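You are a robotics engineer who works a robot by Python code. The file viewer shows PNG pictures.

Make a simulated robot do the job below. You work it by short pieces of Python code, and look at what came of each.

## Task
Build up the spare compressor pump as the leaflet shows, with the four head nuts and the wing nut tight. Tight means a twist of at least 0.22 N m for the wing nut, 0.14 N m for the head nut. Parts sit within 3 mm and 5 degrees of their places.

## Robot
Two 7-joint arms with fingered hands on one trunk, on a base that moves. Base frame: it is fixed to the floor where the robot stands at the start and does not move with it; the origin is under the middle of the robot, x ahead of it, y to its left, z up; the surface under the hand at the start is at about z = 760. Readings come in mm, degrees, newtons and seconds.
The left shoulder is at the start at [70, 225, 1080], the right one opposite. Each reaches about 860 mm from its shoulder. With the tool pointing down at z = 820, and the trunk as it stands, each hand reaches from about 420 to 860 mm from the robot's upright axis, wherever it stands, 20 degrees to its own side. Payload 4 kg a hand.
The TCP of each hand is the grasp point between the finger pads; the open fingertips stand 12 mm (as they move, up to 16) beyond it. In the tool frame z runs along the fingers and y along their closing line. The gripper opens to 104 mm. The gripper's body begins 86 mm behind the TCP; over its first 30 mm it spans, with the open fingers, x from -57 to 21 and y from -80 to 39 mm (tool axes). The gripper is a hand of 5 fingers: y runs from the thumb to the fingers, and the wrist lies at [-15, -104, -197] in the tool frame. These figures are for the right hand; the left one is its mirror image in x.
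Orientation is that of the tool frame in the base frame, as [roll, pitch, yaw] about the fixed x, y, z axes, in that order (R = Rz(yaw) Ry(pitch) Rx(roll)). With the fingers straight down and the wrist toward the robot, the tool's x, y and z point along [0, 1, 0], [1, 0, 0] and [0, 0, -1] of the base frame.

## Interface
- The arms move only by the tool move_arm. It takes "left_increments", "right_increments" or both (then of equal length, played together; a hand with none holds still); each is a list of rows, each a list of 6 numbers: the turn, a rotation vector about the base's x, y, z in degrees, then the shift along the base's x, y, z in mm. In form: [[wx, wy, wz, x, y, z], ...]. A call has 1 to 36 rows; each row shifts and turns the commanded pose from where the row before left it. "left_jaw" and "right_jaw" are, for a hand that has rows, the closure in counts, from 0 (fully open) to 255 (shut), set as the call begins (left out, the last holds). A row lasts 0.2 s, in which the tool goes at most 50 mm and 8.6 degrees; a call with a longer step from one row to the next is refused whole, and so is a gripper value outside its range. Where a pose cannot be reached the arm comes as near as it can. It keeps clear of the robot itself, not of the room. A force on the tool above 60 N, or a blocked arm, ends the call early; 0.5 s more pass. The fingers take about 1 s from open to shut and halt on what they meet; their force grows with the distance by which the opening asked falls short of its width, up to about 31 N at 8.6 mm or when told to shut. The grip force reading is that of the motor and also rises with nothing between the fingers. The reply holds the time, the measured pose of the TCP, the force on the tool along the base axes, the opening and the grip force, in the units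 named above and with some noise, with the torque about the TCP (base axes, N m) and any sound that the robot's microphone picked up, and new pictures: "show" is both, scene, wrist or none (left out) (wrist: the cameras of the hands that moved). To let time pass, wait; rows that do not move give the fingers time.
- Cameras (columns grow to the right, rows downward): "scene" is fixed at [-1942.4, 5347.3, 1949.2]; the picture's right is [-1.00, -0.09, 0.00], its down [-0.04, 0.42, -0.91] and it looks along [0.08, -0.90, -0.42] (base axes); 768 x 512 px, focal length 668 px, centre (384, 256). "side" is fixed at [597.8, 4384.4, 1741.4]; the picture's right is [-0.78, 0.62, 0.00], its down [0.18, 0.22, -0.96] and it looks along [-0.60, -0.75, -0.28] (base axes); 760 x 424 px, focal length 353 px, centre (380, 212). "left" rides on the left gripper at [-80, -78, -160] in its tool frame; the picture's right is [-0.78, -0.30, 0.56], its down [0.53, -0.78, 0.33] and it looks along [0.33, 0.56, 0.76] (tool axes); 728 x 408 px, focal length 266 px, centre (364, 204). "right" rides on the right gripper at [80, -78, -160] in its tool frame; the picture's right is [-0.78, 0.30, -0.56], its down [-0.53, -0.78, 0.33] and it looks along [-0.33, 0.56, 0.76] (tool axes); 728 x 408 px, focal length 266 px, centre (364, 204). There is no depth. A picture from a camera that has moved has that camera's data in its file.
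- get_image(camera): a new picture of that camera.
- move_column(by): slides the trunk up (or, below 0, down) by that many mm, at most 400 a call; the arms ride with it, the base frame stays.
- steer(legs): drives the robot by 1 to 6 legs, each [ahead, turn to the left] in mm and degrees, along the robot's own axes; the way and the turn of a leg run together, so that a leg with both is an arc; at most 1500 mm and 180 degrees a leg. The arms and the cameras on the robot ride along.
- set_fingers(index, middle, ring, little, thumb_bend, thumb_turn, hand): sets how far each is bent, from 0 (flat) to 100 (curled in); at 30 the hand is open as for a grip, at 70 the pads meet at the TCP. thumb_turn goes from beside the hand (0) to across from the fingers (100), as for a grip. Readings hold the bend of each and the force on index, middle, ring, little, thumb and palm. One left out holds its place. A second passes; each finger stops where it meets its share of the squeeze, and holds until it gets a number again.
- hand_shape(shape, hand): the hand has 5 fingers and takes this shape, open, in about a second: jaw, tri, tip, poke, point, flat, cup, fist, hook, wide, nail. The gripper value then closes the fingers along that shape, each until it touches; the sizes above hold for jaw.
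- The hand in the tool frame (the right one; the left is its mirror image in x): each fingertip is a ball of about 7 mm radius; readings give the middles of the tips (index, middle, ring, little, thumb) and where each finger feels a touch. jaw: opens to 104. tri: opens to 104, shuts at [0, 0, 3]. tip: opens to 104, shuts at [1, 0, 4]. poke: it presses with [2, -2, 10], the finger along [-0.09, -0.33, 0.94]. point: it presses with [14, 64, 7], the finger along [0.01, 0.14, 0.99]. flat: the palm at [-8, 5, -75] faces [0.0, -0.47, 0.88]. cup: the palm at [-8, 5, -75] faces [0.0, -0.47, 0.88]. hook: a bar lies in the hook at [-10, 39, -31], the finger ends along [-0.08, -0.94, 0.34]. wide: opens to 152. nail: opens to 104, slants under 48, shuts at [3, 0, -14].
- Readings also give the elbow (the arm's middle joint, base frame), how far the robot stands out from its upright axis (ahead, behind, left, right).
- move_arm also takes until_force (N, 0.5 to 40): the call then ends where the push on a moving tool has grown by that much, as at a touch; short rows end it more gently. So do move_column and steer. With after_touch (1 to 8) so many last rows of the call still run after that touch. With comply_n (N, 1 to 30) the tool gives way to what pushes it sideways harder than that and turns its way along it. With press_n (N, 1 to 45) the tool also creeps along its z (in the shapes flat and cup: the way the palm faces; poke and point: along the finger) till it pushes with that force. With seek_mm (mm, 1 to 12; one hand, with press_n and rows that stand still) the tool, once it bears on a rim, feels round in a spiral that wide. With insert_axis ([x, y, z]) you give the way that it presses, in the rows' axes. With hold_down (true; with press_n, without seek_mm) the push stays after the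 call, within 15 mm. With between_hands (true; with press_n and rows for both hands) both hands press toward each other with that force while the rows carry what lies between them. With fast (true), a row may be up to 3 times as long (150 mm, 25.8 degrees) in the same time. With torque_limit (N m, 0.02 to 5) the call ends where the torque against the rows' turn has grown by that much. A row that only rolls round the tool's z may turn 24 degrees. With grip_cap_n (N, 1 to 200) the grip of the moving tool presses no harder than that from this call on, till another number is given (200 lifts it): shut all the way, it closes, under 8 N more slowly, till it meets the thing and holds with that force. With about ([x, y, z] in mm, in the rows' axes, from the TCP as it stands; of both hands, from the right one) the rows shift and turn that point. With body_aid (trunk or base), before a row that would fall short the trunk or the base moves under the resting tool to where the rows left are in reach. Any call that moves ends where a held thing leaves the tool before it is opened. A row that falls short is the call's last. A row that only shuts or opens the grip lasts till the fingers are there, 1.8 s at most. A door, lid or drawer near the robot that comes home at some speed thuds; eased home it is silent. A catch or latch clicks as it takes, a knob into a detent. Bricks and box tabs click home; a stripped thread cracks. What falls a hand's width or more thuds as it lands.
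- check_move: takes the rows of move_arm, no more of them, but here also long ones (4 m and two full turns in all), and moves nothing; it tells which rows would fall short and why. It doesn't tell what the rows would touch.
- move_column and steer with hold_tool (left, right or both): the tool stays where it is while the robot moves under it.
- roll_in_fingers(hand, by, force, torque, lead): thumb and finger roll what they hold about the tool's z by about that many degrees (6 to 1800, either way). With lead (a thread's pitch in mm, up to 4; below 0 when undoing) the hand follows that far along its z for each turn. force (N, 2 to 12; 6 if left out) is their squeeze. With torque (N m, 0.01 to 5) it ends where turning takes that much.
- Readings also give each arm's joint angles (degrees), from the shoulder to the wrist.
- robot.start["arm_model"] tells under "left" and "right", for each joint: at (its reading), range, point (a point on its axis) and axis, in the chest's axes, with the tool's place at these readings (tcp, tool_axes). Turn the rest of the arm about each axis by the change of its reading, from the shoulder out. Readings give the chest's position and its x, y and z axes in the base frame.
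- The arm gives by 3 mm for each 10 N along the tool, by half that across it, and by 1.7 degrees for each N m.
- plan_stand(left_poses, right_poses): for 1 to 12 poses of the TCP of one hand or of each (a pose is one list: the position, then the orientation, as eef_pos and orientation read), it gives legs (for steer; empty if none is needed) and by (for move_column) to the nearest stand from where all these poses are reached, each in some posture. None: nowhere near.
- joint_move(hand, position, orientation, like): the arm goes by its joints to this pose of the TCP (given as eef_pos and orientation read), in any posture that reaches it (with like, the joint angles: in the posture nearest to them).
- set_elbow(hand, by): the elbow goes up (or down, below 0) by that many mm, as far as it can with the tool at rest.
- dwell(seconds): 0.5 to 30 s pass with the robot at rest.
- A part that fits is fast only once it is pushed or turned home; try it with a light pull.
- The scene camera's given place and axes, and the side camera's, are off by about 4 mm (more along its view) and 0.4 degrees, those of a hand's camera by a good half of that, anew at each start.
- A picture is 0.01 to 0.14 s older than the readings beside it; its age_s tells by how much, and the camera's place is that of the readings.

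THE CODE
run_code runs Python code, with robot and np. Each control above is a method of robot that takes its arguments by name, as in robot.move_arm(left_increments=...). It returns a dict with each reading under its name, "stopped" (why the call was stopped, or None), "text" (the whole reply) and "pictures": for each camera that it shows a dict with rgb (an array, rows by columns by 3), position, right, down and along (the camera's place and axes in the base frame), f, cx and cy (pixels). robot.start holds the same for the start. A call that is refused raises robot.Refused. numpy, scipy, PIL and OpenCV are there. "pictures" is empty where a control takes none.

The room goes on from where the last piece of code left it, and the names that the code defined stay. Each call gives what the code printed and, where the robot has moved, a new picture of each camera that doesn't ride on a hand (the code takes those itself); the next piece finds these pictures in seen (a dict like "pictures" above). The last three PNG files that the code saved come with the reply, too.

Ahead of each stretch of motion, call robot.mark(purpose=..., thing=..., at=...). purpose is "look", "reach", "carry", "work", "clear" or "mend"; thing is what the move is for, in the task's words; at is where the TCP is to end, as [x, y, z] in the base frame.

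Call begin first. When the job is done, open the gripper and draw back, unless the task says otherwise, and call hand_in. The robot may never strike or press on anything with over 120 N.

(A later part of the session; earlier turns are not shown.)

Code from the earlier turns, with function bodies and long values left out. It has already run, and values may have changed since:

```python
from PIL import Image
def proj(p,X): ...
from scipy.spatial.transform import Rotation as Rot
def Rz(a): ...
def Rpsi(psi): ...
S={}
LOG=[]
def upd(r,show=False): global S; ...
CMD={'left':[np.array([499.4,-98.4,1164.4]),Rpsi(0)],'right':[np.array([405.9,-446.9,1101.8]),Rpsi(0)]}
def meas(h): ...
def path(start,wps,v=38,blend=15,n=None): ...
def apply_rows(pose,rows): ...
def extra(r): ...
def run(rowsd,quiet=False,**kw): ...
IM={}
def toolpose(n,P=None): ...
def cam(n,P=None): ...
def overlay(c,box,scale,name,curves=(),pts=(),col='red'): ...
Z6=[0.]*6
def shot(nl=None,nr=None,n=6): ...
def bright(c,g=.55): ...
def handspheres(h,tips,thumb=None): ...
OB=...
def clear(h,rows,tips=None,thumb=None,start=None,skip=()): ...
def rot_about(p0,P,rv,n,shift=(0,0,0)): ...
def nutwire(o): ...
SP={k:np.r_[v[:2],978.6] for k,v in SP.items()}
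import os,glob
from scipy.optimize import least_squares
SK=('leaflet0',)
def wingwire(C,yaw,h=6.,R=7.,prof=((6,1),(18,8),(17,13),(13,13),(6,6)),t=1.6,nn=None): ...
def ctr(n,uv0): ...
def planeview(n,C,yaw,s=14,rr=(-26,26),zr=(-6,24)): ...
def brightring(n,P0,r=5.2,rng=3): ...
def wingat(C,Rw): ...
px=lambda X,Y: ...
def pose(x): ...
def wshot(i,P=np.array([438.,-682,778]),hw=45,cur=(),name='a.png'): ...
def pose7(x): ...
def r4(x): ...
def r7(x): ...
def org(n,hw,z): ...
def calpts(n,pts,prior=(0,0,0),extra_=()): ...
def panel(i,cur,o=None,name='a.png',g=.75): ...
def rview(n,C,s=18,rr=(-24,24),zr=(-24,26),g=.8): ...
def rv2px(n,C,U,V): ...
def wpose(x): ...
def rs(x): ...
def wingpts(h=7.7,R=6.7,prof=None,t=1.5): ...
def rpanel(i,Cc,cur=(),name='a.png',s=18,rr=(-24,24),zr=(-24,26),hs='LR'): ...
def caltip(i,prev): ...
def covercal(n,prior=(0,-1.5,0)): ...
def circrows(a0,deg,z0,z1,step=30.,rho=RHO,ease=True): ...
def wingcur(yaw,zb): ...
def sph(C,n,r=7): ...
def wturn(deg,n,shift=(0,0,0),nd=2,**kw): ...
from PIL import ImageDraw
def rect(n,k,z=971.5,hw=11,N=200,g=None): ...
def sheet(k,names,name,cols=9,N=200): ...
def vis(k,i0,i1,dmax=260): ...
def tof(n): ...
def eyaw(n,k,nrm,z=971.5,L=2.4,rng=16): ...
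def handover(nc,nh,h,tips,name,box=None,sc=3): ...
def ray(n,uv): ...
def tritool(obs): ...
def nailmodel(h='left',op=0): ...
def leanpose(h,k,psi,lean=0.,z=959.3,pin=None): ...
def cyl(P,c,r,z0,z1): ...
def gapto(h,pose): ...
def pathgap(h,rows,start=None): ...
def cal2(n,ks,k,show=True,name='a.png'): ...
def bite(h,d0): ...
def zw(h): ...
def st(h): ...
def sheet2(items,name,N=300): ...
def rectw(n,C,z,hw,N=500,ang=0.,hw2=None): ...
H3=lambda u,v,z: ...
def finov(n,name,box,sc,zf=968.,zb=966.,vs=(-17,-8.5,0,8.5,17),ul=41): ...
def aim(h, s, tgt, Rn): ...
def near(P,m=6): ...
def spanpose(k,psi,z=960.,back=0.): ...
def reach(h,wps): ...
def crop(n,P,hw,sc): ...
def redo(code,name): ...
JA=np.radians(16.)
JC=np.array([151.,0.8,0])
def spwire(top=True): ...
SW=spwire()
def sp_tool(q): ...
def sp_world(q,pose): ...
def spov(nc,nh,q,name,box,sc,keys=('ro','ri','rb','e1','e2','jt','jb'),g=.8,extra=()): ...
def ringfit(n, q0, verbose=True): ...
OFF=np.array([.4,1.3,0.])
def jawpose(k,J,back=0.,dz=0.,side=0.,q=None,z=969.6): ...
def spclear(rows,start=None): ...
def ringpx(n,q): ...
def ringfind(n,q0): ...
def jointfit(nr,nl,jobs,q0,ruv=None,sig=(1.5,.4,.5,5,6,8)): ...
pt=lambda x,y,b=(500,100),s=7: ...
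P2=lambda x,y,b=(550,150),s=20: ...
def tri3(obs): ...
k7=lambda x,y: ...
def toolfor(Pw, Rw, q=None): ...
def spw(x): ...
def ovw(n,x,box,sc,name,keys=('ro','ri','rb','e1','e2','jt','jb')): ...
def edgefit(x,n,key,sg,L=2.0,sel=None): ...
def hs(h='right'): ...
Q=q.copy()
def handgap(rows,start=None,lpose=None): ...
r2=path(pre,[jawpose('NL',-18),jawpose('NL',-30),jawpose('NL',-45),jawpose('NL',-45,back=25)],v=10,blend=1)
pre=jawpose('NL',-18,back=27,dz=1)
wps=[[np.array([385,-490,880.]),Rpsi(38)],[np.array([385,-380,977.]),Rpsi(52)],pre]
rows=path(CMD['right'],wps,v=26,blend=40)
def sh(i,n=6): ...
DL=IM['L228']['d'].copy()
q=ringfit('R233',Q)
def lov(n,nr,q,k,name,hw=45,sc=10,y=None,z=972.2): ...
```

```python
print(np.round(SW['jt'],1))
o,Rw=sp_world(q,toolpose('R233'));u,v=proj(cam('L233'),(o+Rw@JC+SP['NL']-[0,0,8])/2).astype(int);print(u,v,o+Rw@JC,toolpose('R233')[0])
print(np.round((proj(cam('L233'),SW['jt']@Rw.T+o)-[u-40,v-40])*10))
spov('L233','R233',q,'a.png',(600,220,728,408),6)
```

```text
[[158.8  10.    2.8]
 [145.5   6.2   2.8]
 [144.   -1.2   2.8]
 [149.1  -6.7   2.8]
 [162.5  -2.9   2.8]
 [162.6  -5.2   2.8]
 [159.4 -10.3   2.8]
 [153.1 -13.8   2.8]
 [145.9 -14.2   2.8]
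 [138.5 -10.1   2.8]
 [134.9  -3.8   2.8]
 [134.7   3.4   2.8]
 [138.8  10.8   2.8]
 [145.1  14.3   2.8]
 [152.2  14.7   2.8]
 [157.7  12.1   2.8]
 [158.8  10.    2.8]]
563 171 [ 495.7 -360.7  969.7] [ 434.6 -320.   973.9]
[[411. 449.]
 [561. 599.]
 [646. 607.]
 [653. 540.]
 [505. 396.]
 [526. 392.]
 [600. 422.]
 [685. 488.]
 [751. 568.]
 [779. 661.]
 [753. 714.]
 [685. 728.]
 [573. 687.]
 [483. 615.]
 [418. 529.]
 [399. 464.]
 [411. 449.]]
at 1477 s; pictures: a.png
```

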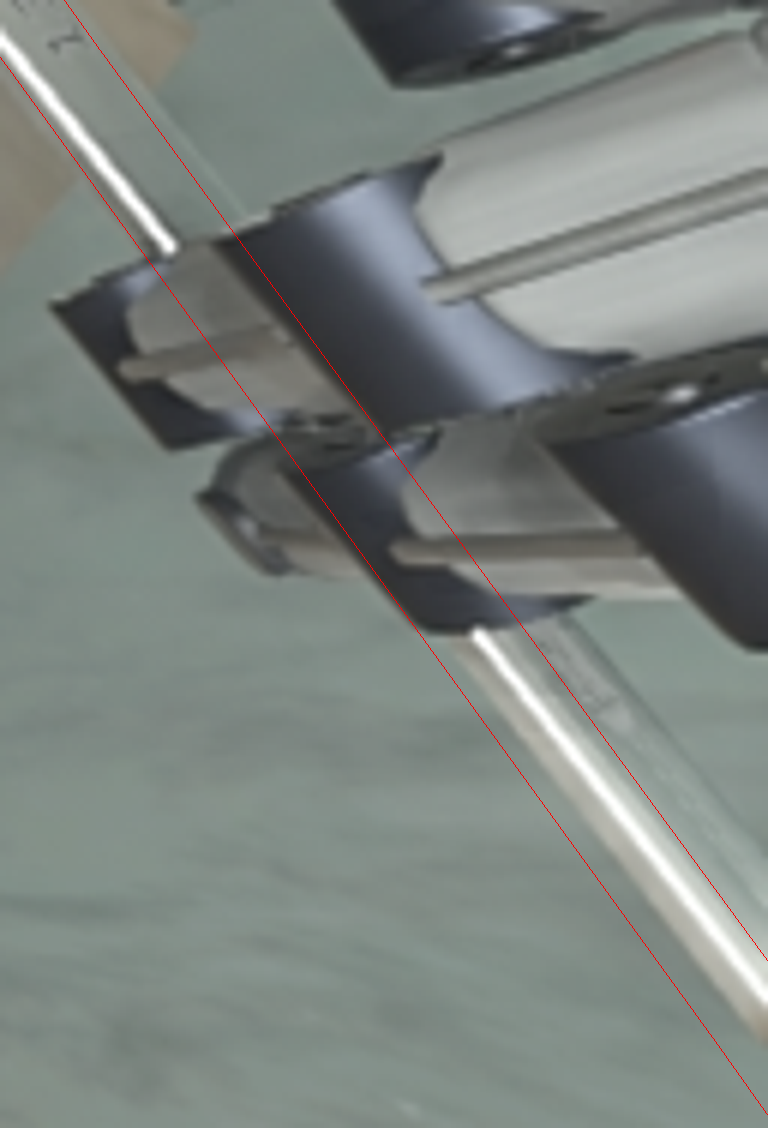

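```python
def jf2(nr,nl,jobs,lines,q0,pp=(-0.4,-0.5,3.6),sig=(1.5,.5,.7,3,6,6),lsig=.5,ruv=None,v=True):
    cr=cam(nr);pose=toolpose(nr);cl=cam(nl) if nl else None
    if ruv is None:
        qq=ringfit(nr,q0,False);o,Rw=sp_world(qq,pose);ruv=proj(cr,o+Rw@[0,0,4.5])
    qp=np.r_[pp,q0[3:]]
    def f(x):
        o,Rw=sp_world(x[:6],pose);L=[(proj(cr,o+Rw@[0,0,4.5])-ruv)/.3];o=o+x[6:]
        L+=[(proj(cl,o+Rw@P)-uv)/lsig for P,uv in jobs]
        for uv in lines:
            a,b=proj(cl,[o+Rw@[40,0,0],o+Rw@[130,0,0]]);d=(b-a)/np.linalg.norm(b-a);L.append([((uv[0]-a[0])*d[1]-(uv[1]-a[1])*d[0])/1.])
        return np.r_[np.concatenate(L),(x[:6]-qp)/sig,x[6:]/.7]
    s=least_squares(f,np.r_[q0,0,0,0]);cov=np.linalg.inv(s.jac.T@s.jac);o,Rw=sp_world(s.x[:6],pose);C=o+Rw@JC+s.x[6:]
    if v: print('q',np.round(s.x,1),'sd',np.round(np.sqrt(np.diag(cov)),1),'res',np.round(s.fun[:-9],1),'jaw',np.round(C,1),'rpy',np.round(Rot.from_matrix(Rw).as_euler('xyz',degrees=True),1))
    return s.x[:6],s.x[6:],C,Rw
b0=np.array([u-40,v-40]);J_=SW['jt']
jobs=[(J_[3],b0+np.array([620,557])/10),(J_[2],b0+np.array([608,617])/10),(J_[1],b0+np.array([530,615])/10),(J_[0],b0+np.array([372,474])/10),(J_[4],b0+np.array([464,420])/10)]
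lines=[np.array([600,220])+np.array(p)/6 for p in ((521,645),(768,955),(92,100))]
q2,dd,C,Rw=jf2('R233','L233',jobs,lines,q)
ja=np.array([np.cos(np.radians(-18)),np.sin(np.radians(-18)),0]);jb=np.array([-ja[1],ja[0],0]);D=C-np.r_[SP['NL'][:2],969.0];print('back',-D@ja,'side',D@jb,'z',C[2])
lov('L233','R233',q2,'NL','a.png',hw=40,sc=10,y=12);spov('L233','R233',q2,'b.png',(600,220,728,408),6)
```

```text
q [-0.2 -0.7  3.3 -1.4  1.3 -0.4  0.1 -0.4  0.4] sd [0.2 0.4 0.5 1.3 0.3 0.3 0.4 0.6 0.6] res [ 0.1  0.  -0.5 -0.4  1.2  0.8 -0.2  0.2  0.1 -0.3 -0.1 -0.5 -0.2  0.3 -1.7] jaw [ 496.  -360.   967.5] rpy [  0.8   2.7 -32.9]
back 26.596870395245045 side 2.387204542274043 z 967.5068575763869
at 1477 s; pictures: a.png, b.png
```

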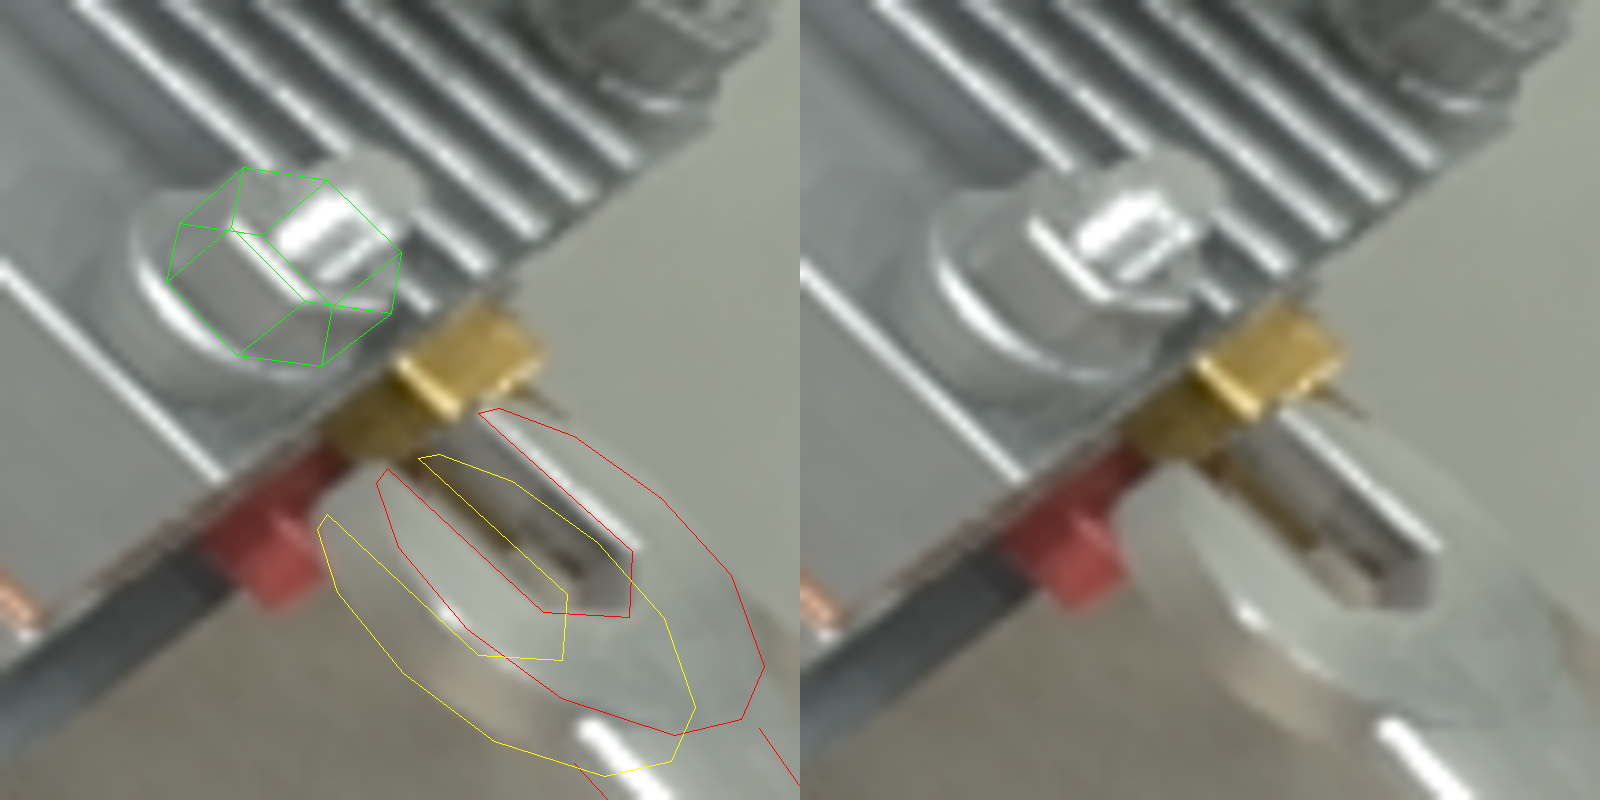

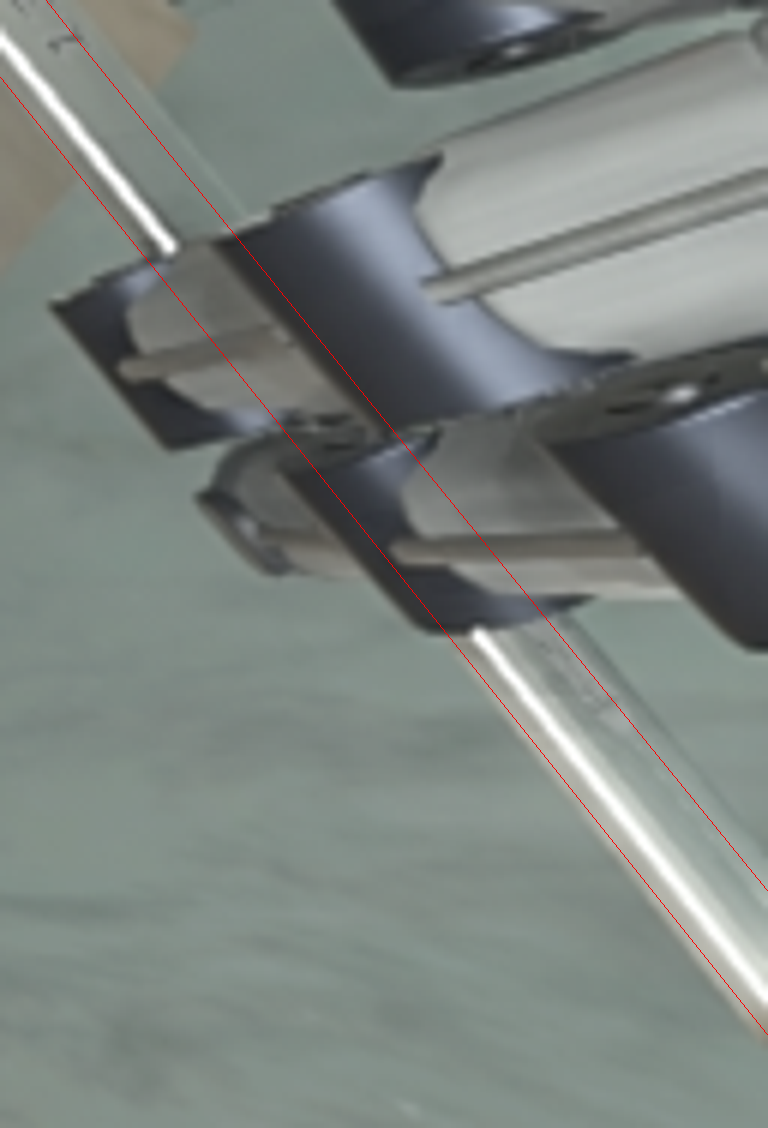

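```python
Q=q2.copy()
print('NL yaw',np.round(eyaw('L233','NL',72),1))
def unit(J): return np.array([np.cos(np.radians(J)),np.sin(np.radians(J)),0])
def retarget(C,Rw,k,J,back,z=969.8,side=0.):
    # new command so that the jaw (now at C with axes Rw) gets to the target
    Ct=np.r_[SP[k][:2],z]-unit(J)*back+unit(J+90)*side;dR=Rz(J-np.degrees(JA))@Rw.T;p,R_=CMD['right']
    return [Ct+dR@(p-C),dR@R_]
tg=retarget(C,Rw,'NL',-18,16.5);print(tg[0],CMD['right'][0])
robot.mark(purpose='work',thing='head nut',at=[float(v) for v in tg[0]+unit(-18)*16.5])
p0=CMD['right'][0];mid_=[tg[0]-unit(-18)*6,tg[1]]
run({'right':path(CMD['right'],[mid_,tg],n=5,blend=3)+[Z6]});hs()
sh(234)
def jawtrack(n,Rw,C0,rng=5):
    # template-free: shift of the jaw in the left picture from the bright far-prong edge and throat
    pass
qq=ringfit('R234',Q)
lov('L234','R234',Q,'NL','a.png',hw=32,sc=12,y=12)
o,Rw=sp_world(Q,toolpose('R234'));C=o+Rw@JC+dd;D=C-SP['NL'];print('back',-D@unit(-18),'side',D@unit(72),'z',C[2])
```

```text
NL yaw [71.8  5.2  0. ]
[ 443.3 -323.9  973.2] [ 433.8 -319.9  974.4]
right t 1478.8 pos [442.9, -323.2, 974.2] cmd [ 443.3 -323.9  973.2] rpy [-178.8, 1.2, 146.1] F [0.4, 0.2, -1.1] T [0.01, 0.01, 0.06] 
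  w 6.9 gf 12.2 [6.2, 5.3, 0.1, 0.0, 11.5, 0.1] q [83.4, 42.5, -66.6, 112.8, 101.7, -74.5, -16.4] el [158.3, -584.2, 1072.7] chest z 1091.8
  >> right_touch: [[9.9, 5.9, 3.9], [-9.5, 6.2, 4.4], -, -, [1.1, -7.2, 3.7]] | right joints allow a turn about the tool's z of: [210.0, -160.0]
1478.8 w 6.9 ff [6.2, 5.3, 0.1, 0.0, 11.5, 0.1] tips [[9.3, 11.3, 4.1], [-9.2, 11.1, 4.0], [1.3, -12.5, 3.3]] touch [[9.9, 5.9, 3.9], [-9.5, 6.2, 4.4], [1.1, -7.2, 3.7]] F [0.4, 0.2, -1.1] T [0.01, 0.01, 0.06] 
R234 q [-1.2 -0.7  3.4 -0.  -0.8  0.7] 65 rms 0.26
back 17.4131558106648 side 0.0038926269064507675 z 970.7127158681469
at 1483 s; pictures: scene, side, a.png
```

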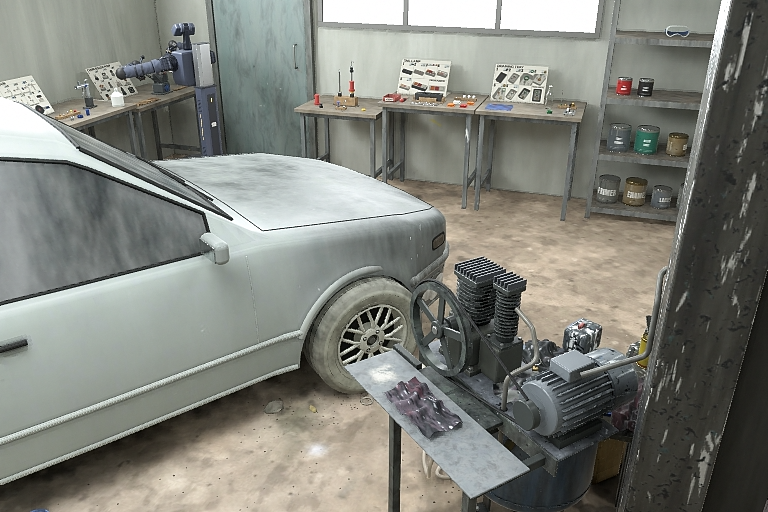

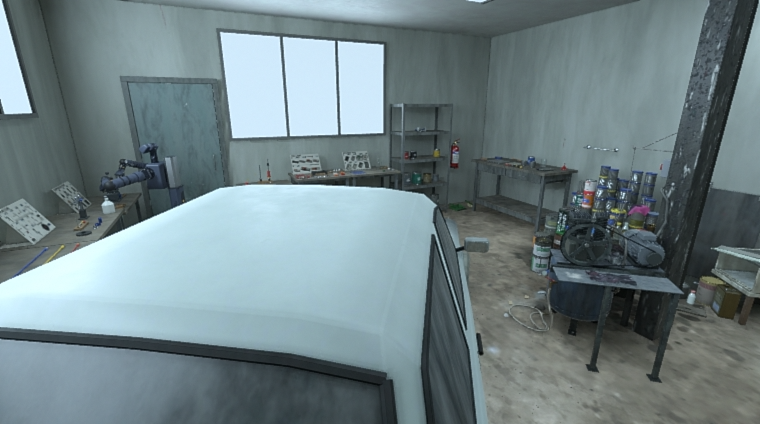

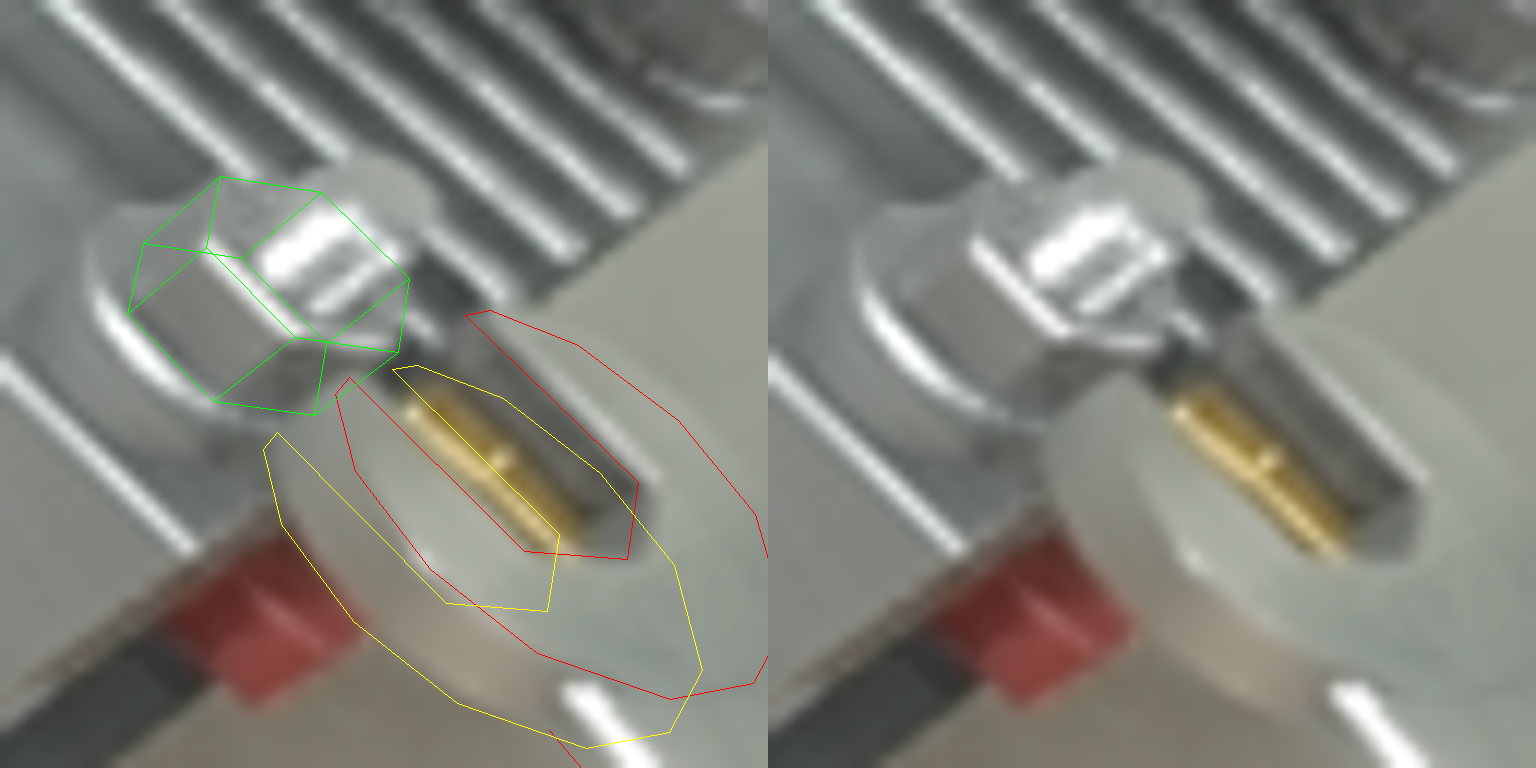

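```python
def slide(J,d,n,dz=0.,side=0.,uf=2.5,tail=2):
    v_=unit(J)*d/n;e=(unit(J+90)*side+[0,0,dz])/min(n,2)
    rows=[[0,0,0,*map(float,v_+(e if i<2 else 0))] for i in range(n)]+[Z6]*tail
    r=run({'right':rows},quiet=True,**({'until_force':uf} if uf else {}));print(r['stopped']);hs();return r
slide(-18,8,8,dz=-.8)
sh(235,4);qq=ringfit('R235',Q)
lov('L235','R235',Q,'NL','a.png',hw=32,sc=12,y=12)
def where(n,k,J,q=None):
    o,Rw=sp_world(Q if q is None else q,toolpose(n));C=o+Rw@JC+dd;D=C-SP[k];print('back %.1f side %.1f z %.1f J %.1f'%(-D@unit(J),D@unit(J+90),C[2],np.degrees(np.arctan2(Rw[1,0],Rw[0,0])+JA)));return C,Rw
where('R235','NL',-18)
```

```text
>> left_mean force: [-0.29, 0.21, -0.06] | right_mean force: [0.46, 0.14, -0.25] | right_touch: [[7.8, 7.7, 3.9], [-9.2, 6.0, 3.9], -, -, [0.3, -6.5, 3.8]] | right joints allow a turn about the tool's z of: [210.0, -160.0]
None
1487.3 w 7.7 ff [6.4, 4.8, 0.0, 0.0, 11.3, 0.1] tips [[8.3, 11.1, 4.6], [-9.2, 11.1, 4.0], [-0.3, -12.6, 2.5]] touch [[7.8, 7.7, 3.9], [-9.2, 6.0, 3.9], [0.3, -6.5, 3.8]] F [0.46, 0.14, -0.25] T [0.02, -0.01, 0.0] 
R235 q [-1.  -0.7  3.4 -0.1 -1.4  2.3] 65 rms 0.28
back 9.4 side 0.9 z 969.6 J -17.6
at 1491 s; pictures: scene, side, a.png
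```

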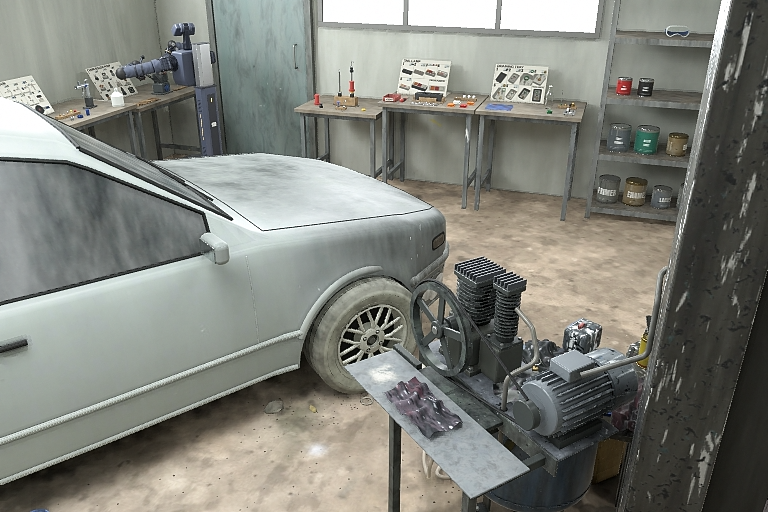

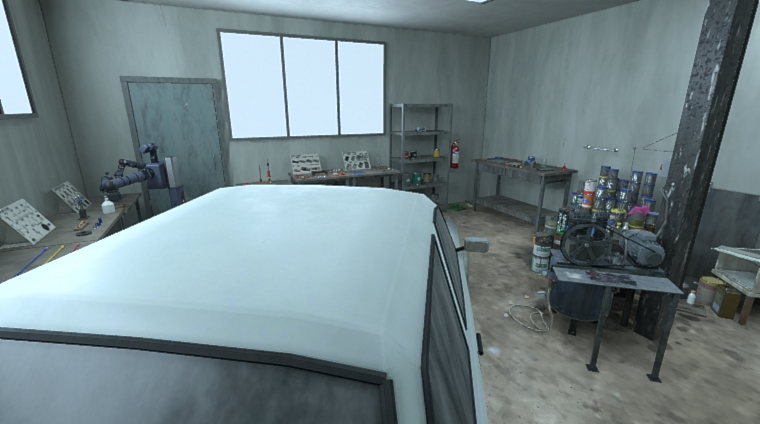

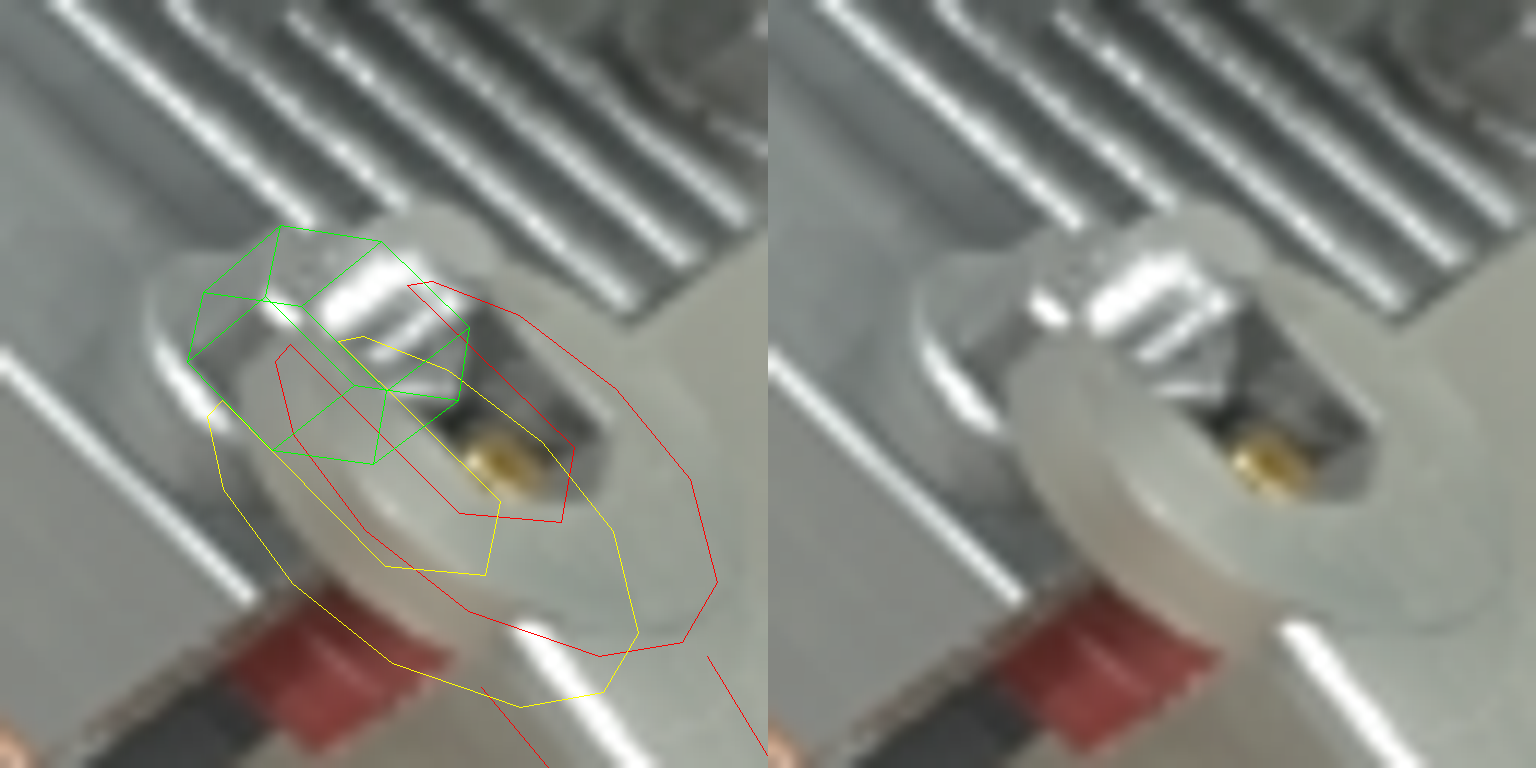

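```python
slide(-18,8.6,8,side=-1.2)
sh(236,4);qq=ringfit('R236',Q)
lov('L236','R236',Q,'NL','a.png',hw=32,sc=12,y=12)
where('R236','NL',-18);print(S['right_eef_pos'],S['right_orientation'])
```

```text
>> left_mean force: [0.17, 0.27, 0.25] | right_mean force: [-0.4, -0.61, -0.84] | right_touch: [[7.7, 7.3, 4.7], [-9.0, 7.1, 3.9], -, -, [-0.6, -7.3, 3.0]] | right joints allow a turn about the tool's z of: [210.0, -160.0]
None
1494.7 w 7.7 ff [6.1, 4.4, 0.0, 0.1, 11.0, 0.0] tips [[8.3, 11.1, 4.6], [-8.3, 12.2, 4.3], [-0.3, -12.6, 2.5]] touch [[7.7, 7.3, 4.7], [-9.0, 7.1, 3.9], [-0.6, -7.3, 3.0]] F [-0.4, -0.61, -0.84] T [0.05, 0.01, -0.06] 
R236 q [-1.2 -0.7  3.3 -2.3 -0.8  1.6] 65 rms 0.34
back 1.6 side -1.6 z 969.2 J -17.6
[458.0, -329.4, 973.0] [-178.8, 1.2, 146.0]
at 1498 s; pictures: scene, side, a.png
```

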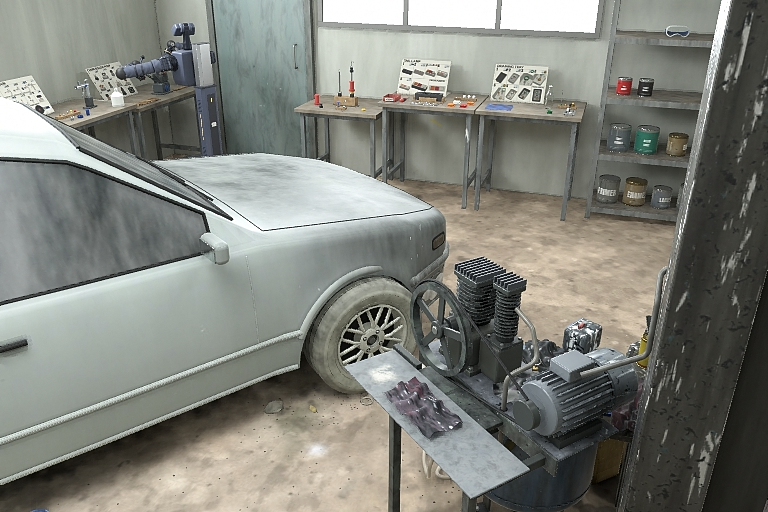

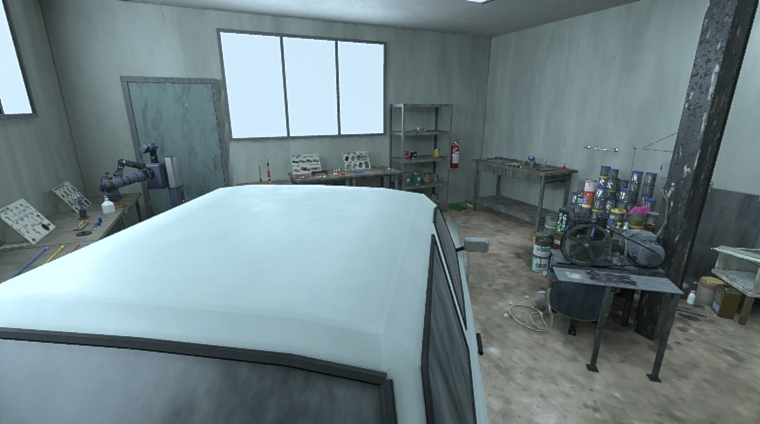

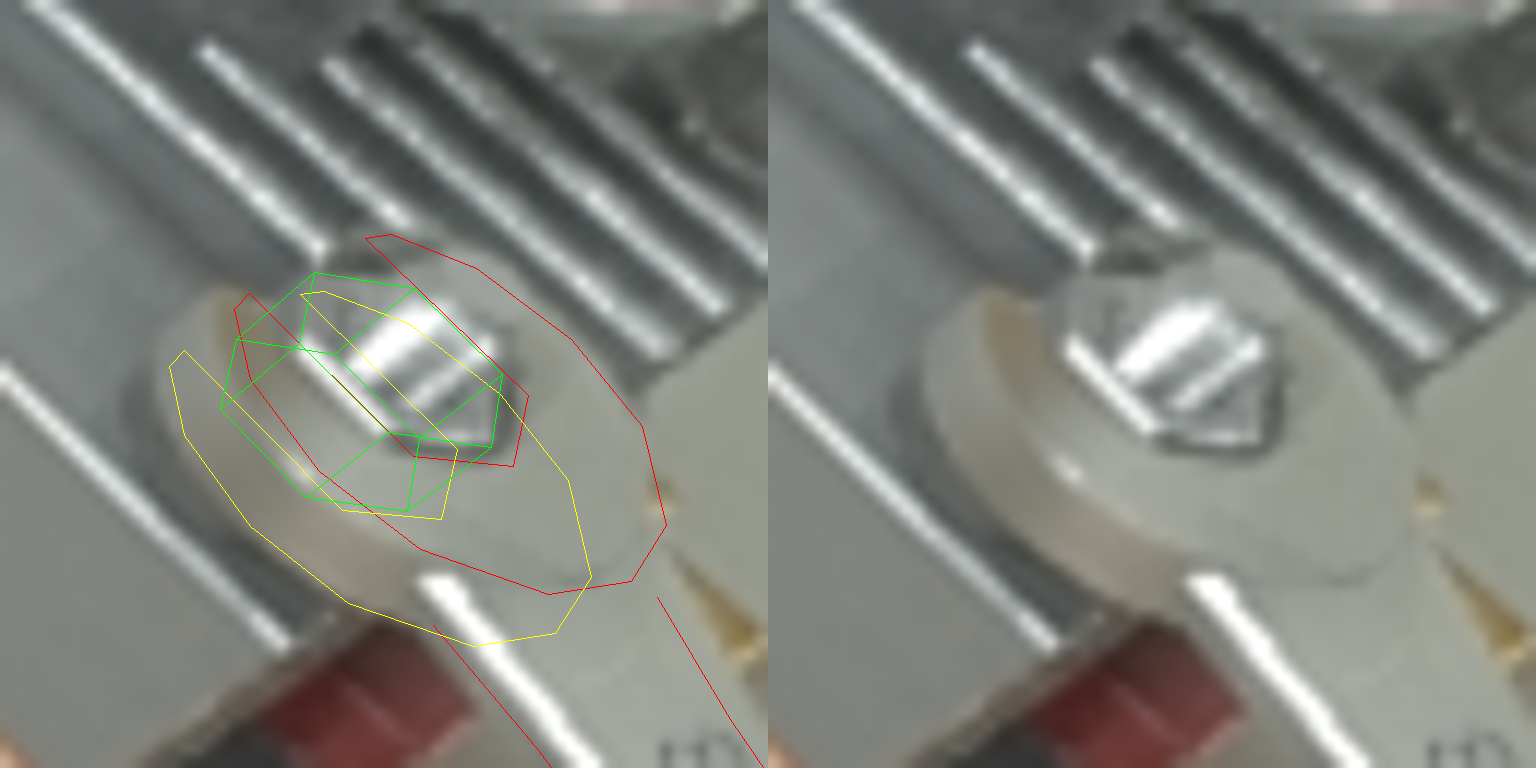

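```python
def srep(k,nd=2):
    L=[S]
    for i in range(nd): L.append(upd(robot.dwell(seconds=0.5)))
    p,R_=meas('right');r_=p-np.r_[SP[k][:2]+OFF[:2],p[2]];lev=np.linalg.norm(r_)
    Fs=np.array([l.get('right_mean force') or l['right_contact_force'] for l in L]);Tz=np.mean([l['right_torque'][2] for l in L]);F=Fs.mean(0)
    ff=np.mean([l['right_finger forces'] for l in L],0);Ft=ff[4]-ff[0]-ff[1]-0.2;M=(ff[1]-ff[0]+1.2)*8.7/1000
    T1=np.cross(r_,F)[2]/1000
    print('t %.0f psi %.1f lev %.1f'%(S['time'],S['right_orientation'][2]-90,lev),'Ftool',np.round(F@R_,1),'rxF %.3f Tz %.3f sum %.3f'%(T1,Tz,T1+Tz),'| ff',np.round(ff[[0,1,4]],1),'Ft*lev %.3f M %.3f'%(Ft*lev/1000,M),'w',S['right_grip_width'],S.get('sound') or '')
    return T1+Tz
def sturn(k,deg,n,uf=4.,nd=2,shift=(0,0,0),tail=2):
    rows=rot_about(CMD['right'][0],np.r_[SP[k][:2]+OFF[:2],970],[0,0,-deg],n,shift=shift)
    r=run({'right':rows+[Z6]*tail},quiet=True,**({'until_force':uf} if uf else {}))
    if r['stopped']: print(r['stopped'])
    return srep(k,nd)
_extra=extra
def extra(r): pass
srep('NL',1)
sturn('NL',10,7,shift=tuple(unit(-18)*.6))
sh(237,4);qq=ringfit('R237',Q)
lov('L237','R237',Q,'NL','a.png',hw=32,sc=12,y=6)
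print(np.round(eyaw('L237','NL',66,rng=10),1))
```

```text
t 1500 psi 56.0 lev 74.2 Ftool [-0.  -0.4  0.8] rxF 0.032 Tz -0.025 sum 0.007 | ff [ 6.1  4.6 11. ] Ft*lev 0.007 M -0.003 w 8.9 
STOPPED: stopped in row 7 (right hand): the force on the tool changed by as much as was asked; the commanded pose now lies on the row's line, as far along as the tool got
stopped in row 7 (right hand): the force on the tool changed by as much as was asked; the commanded pose now lies on the row's line, as far along as the tool got
t 1504 psi 47.3 lev 74.1 Ftool [ 0.4 -0.7  0.4] rxF 0.054 Tz 0.017 sum 0.070 | ff [ 5.2  5.4 11.4] Ft*lev 0.042 M 0.012 w 9.1 
R237 q [-0.5 -0.7  3.4 -1.3 -0.2 -1.9] 65 rms 0.28
[59.   5.2  0.1]
at 1507 s; pictures: scene, side, a.png
```

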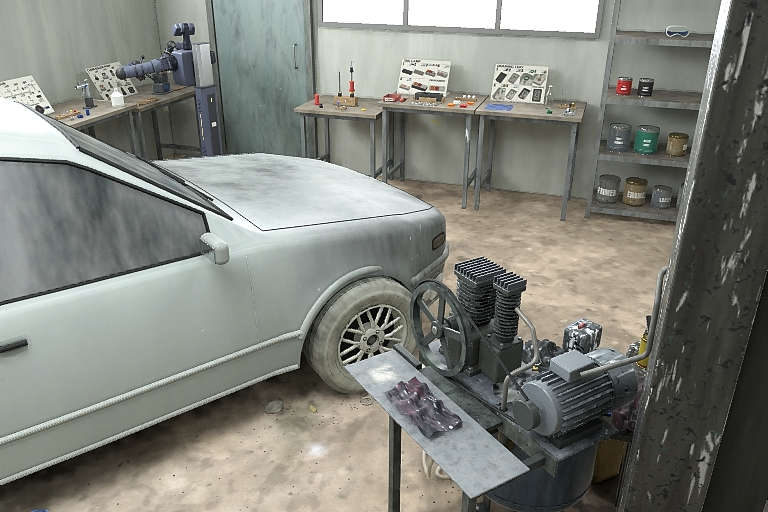

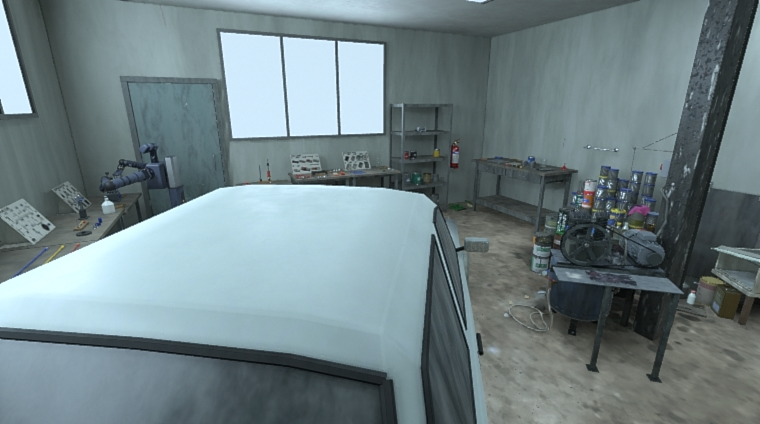

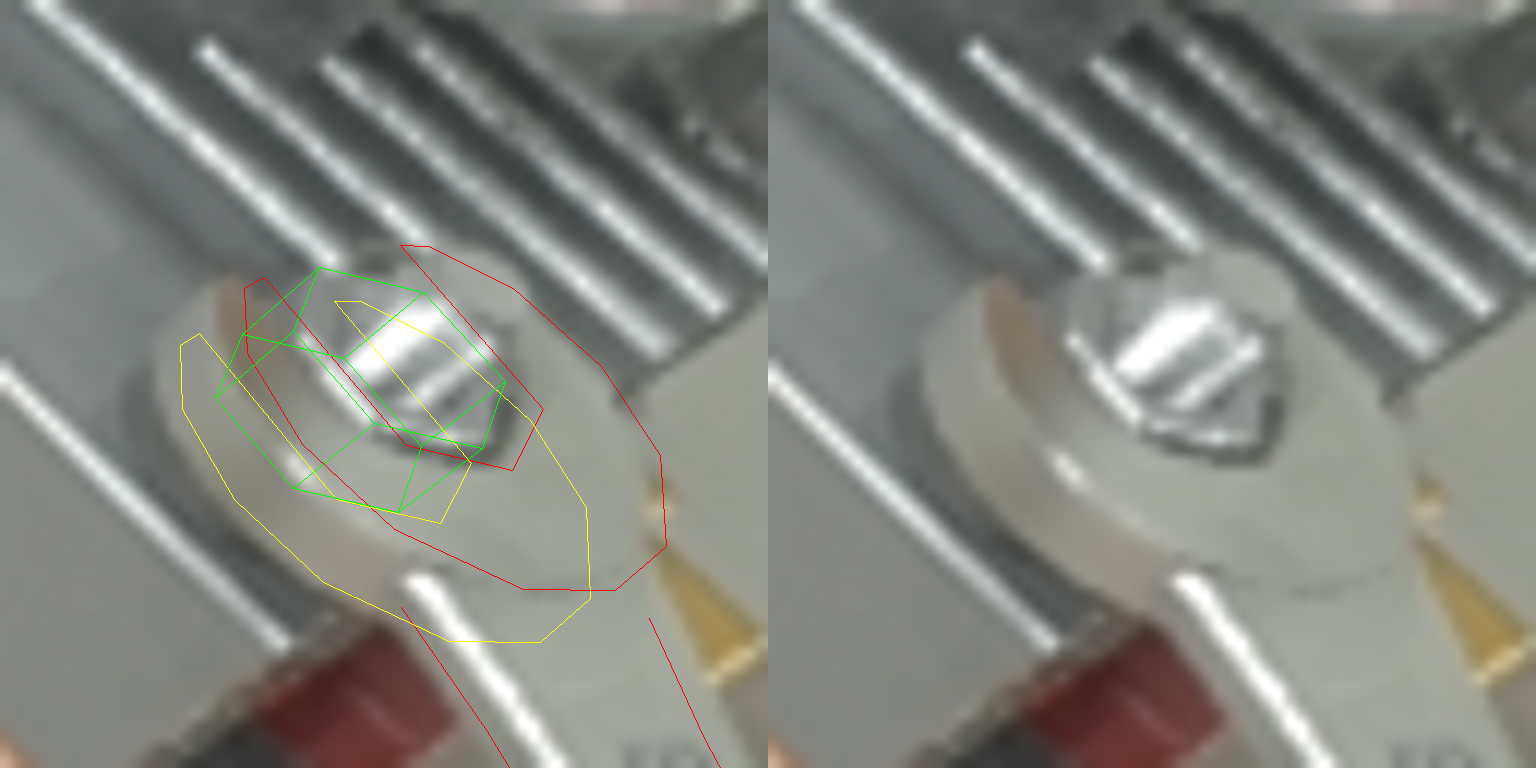

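```python
def hang(k):
    p=np.array(S['right_eef_pos']);d=SP[k][:2]+OFF[:2]-p[:2];return np.degrees(np.arctan2(d[1],d[0]))
print([ (l['time'],l['right_eef_pos'],l['right_orientation'][2],l['right_contact_force'],l['right_torque'][2],l['right_finger forces']) for l in LOG[-5:]])
print('dir to stud',hang('NL'),CMD['right'][0])
sturn('NL',3,3,uf=None,nd=1);print(hang('NL'))
sh(238,4);qq=ringfit('R238',Q)
lov('L238','R238',Q,'NL','a.png',hw=32,sc=12,y=2)
print(np.round(eyaw('L238','NL',62,rng=10),1))
```

```text
[(1494.7, [458.0, -329.4, 973.0], 146.0, [-1.5, -1.0, -1.0], -0.06, [6.1, 4.4, 0.0, 0.1, 11.0, 0.0]), (1500.3, [458.3, -329.5, 972.9], 146.0, [-0.4, -0.6, -0.8], 0.01, [6.1, 4.8, 0.0, 0.1, 11.0, 0.0]), (1502.5, [463.3, -322.6, 971.4], 138.0, [-0.6, -0.3, 0.0], 0.05, [5.2, 5.3, 0.1, 0.0, 11.6, 0.0]), (1503.2, [463.2, -322.8, 971.2], 137.3, [-0.3, -0.4, -0.9], -0.02, [5.2, 5.5, 0.0, 0.0, 11.2, 0.0]), (1504.0, [463.2, -322.8, 971.2], 137.3, [-1.9, 0.9, -0.7], 0.02, [5.2, 5.5, 0.0, 0.1, 11.4, 0.1])]
dir to stud -38.764713413575464 [ 463.3 -322.6  971.4]
t 1511 psi 44.3 lev 73.9 Ftool [ 0.5 -3.5  0.6] rxF 0.254 Tz 0.015 sum 0.269 | ff [ 4.4  4.4 12.4] Ft*lev 0.244 M 0.010 w 8.7 
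-40.72741844883283
R238 q [-0.7 -0.7  3.4 -1.4  0.2 -3.7] 65 rms 0.26
[70.8  5.4  0.1]
at 1514 s; pictures: scene, side, a.png
```

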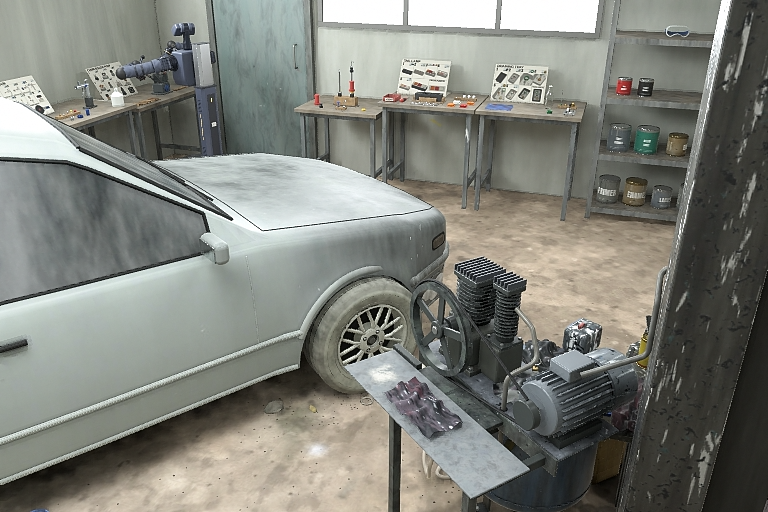

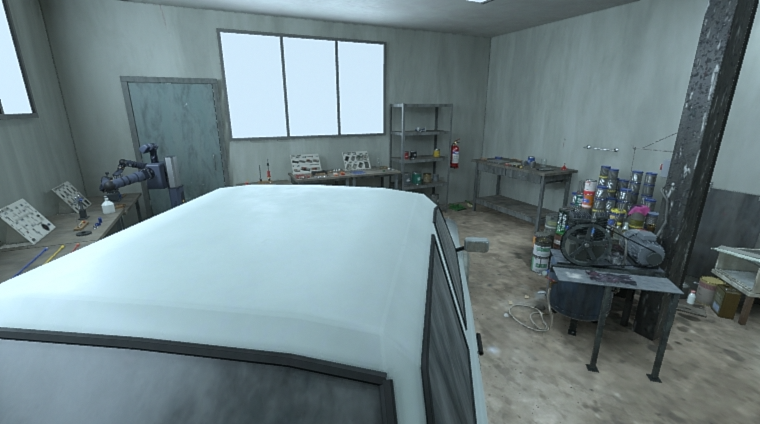

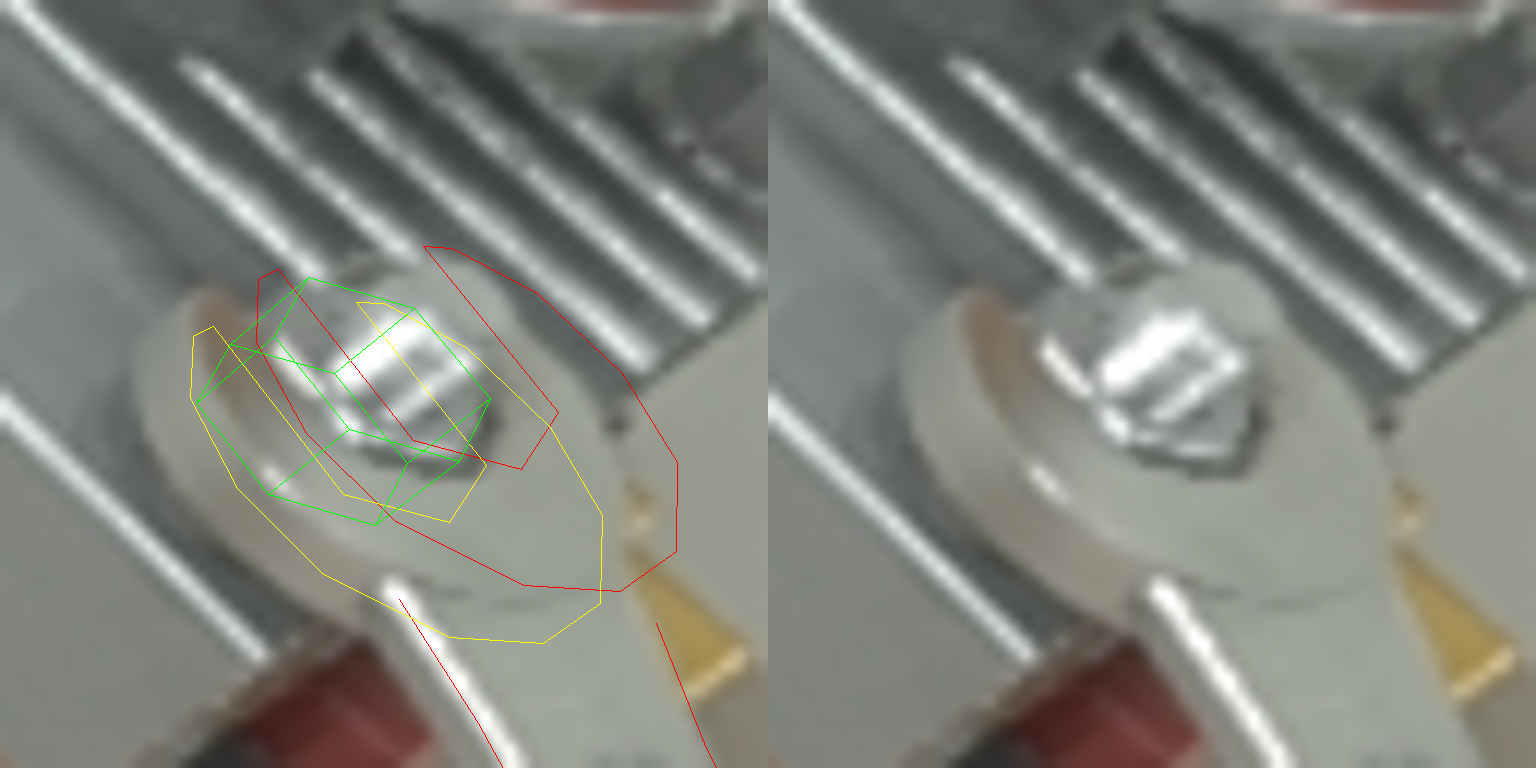

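```python
srep('NL',2);print(hang('NL'))
sh(239,6)
def crops(ns,k,name,hw=16,sc=12,z=-8):
    W_=Image.new('RGB',(2*hw*sc*min(len(ns),4),2*hw*sc*((len(ns)+3)//4)))
    for i,n in enumerate(ns):
        c=cam(n);u,v=proj(c,SP[k]+[0,0,z]).astype(int);im=Image.fromarray(bright(c,.9)['rgb']).crop((u-hw,v-hw,u+hw,v+hw)).resize((2*hw*sc,)*2,Image.BICUBIC);d=ImageDraw.Draw(im);d.text((3,3),n,fill='red')
        for g in range(0,2*hw*sc,48): d.line([g,0,g,8],fill='red');d.line([0,g,8,g],fill='red')
        W_.paste(im,(2*hw*sc*(i%4),2*hw*sc*(i//4)))
    W_.save(name)
crops(['L234','L236','L237','L239'],'NL','a.png')
sheet2([('NL',['L234','L236','L237','L239']),('FL',['L228','L236','L237','L239']),('NR',['L228','L236','L237','L239'])],'b.png')
```

```text
t 1517 psi 44.3 lev 73.5 Ftool [ 0.2 -3.6  0.6] rxF 0.266 Tz 0.023 sum 0.289 | ff [ 4.5  4.5 12.6] Ft*lev 0.245 M 0.010 w 8.2 
-40.65195704823554
at 1522 s; pictures: scene, side, a.png, b.png
```

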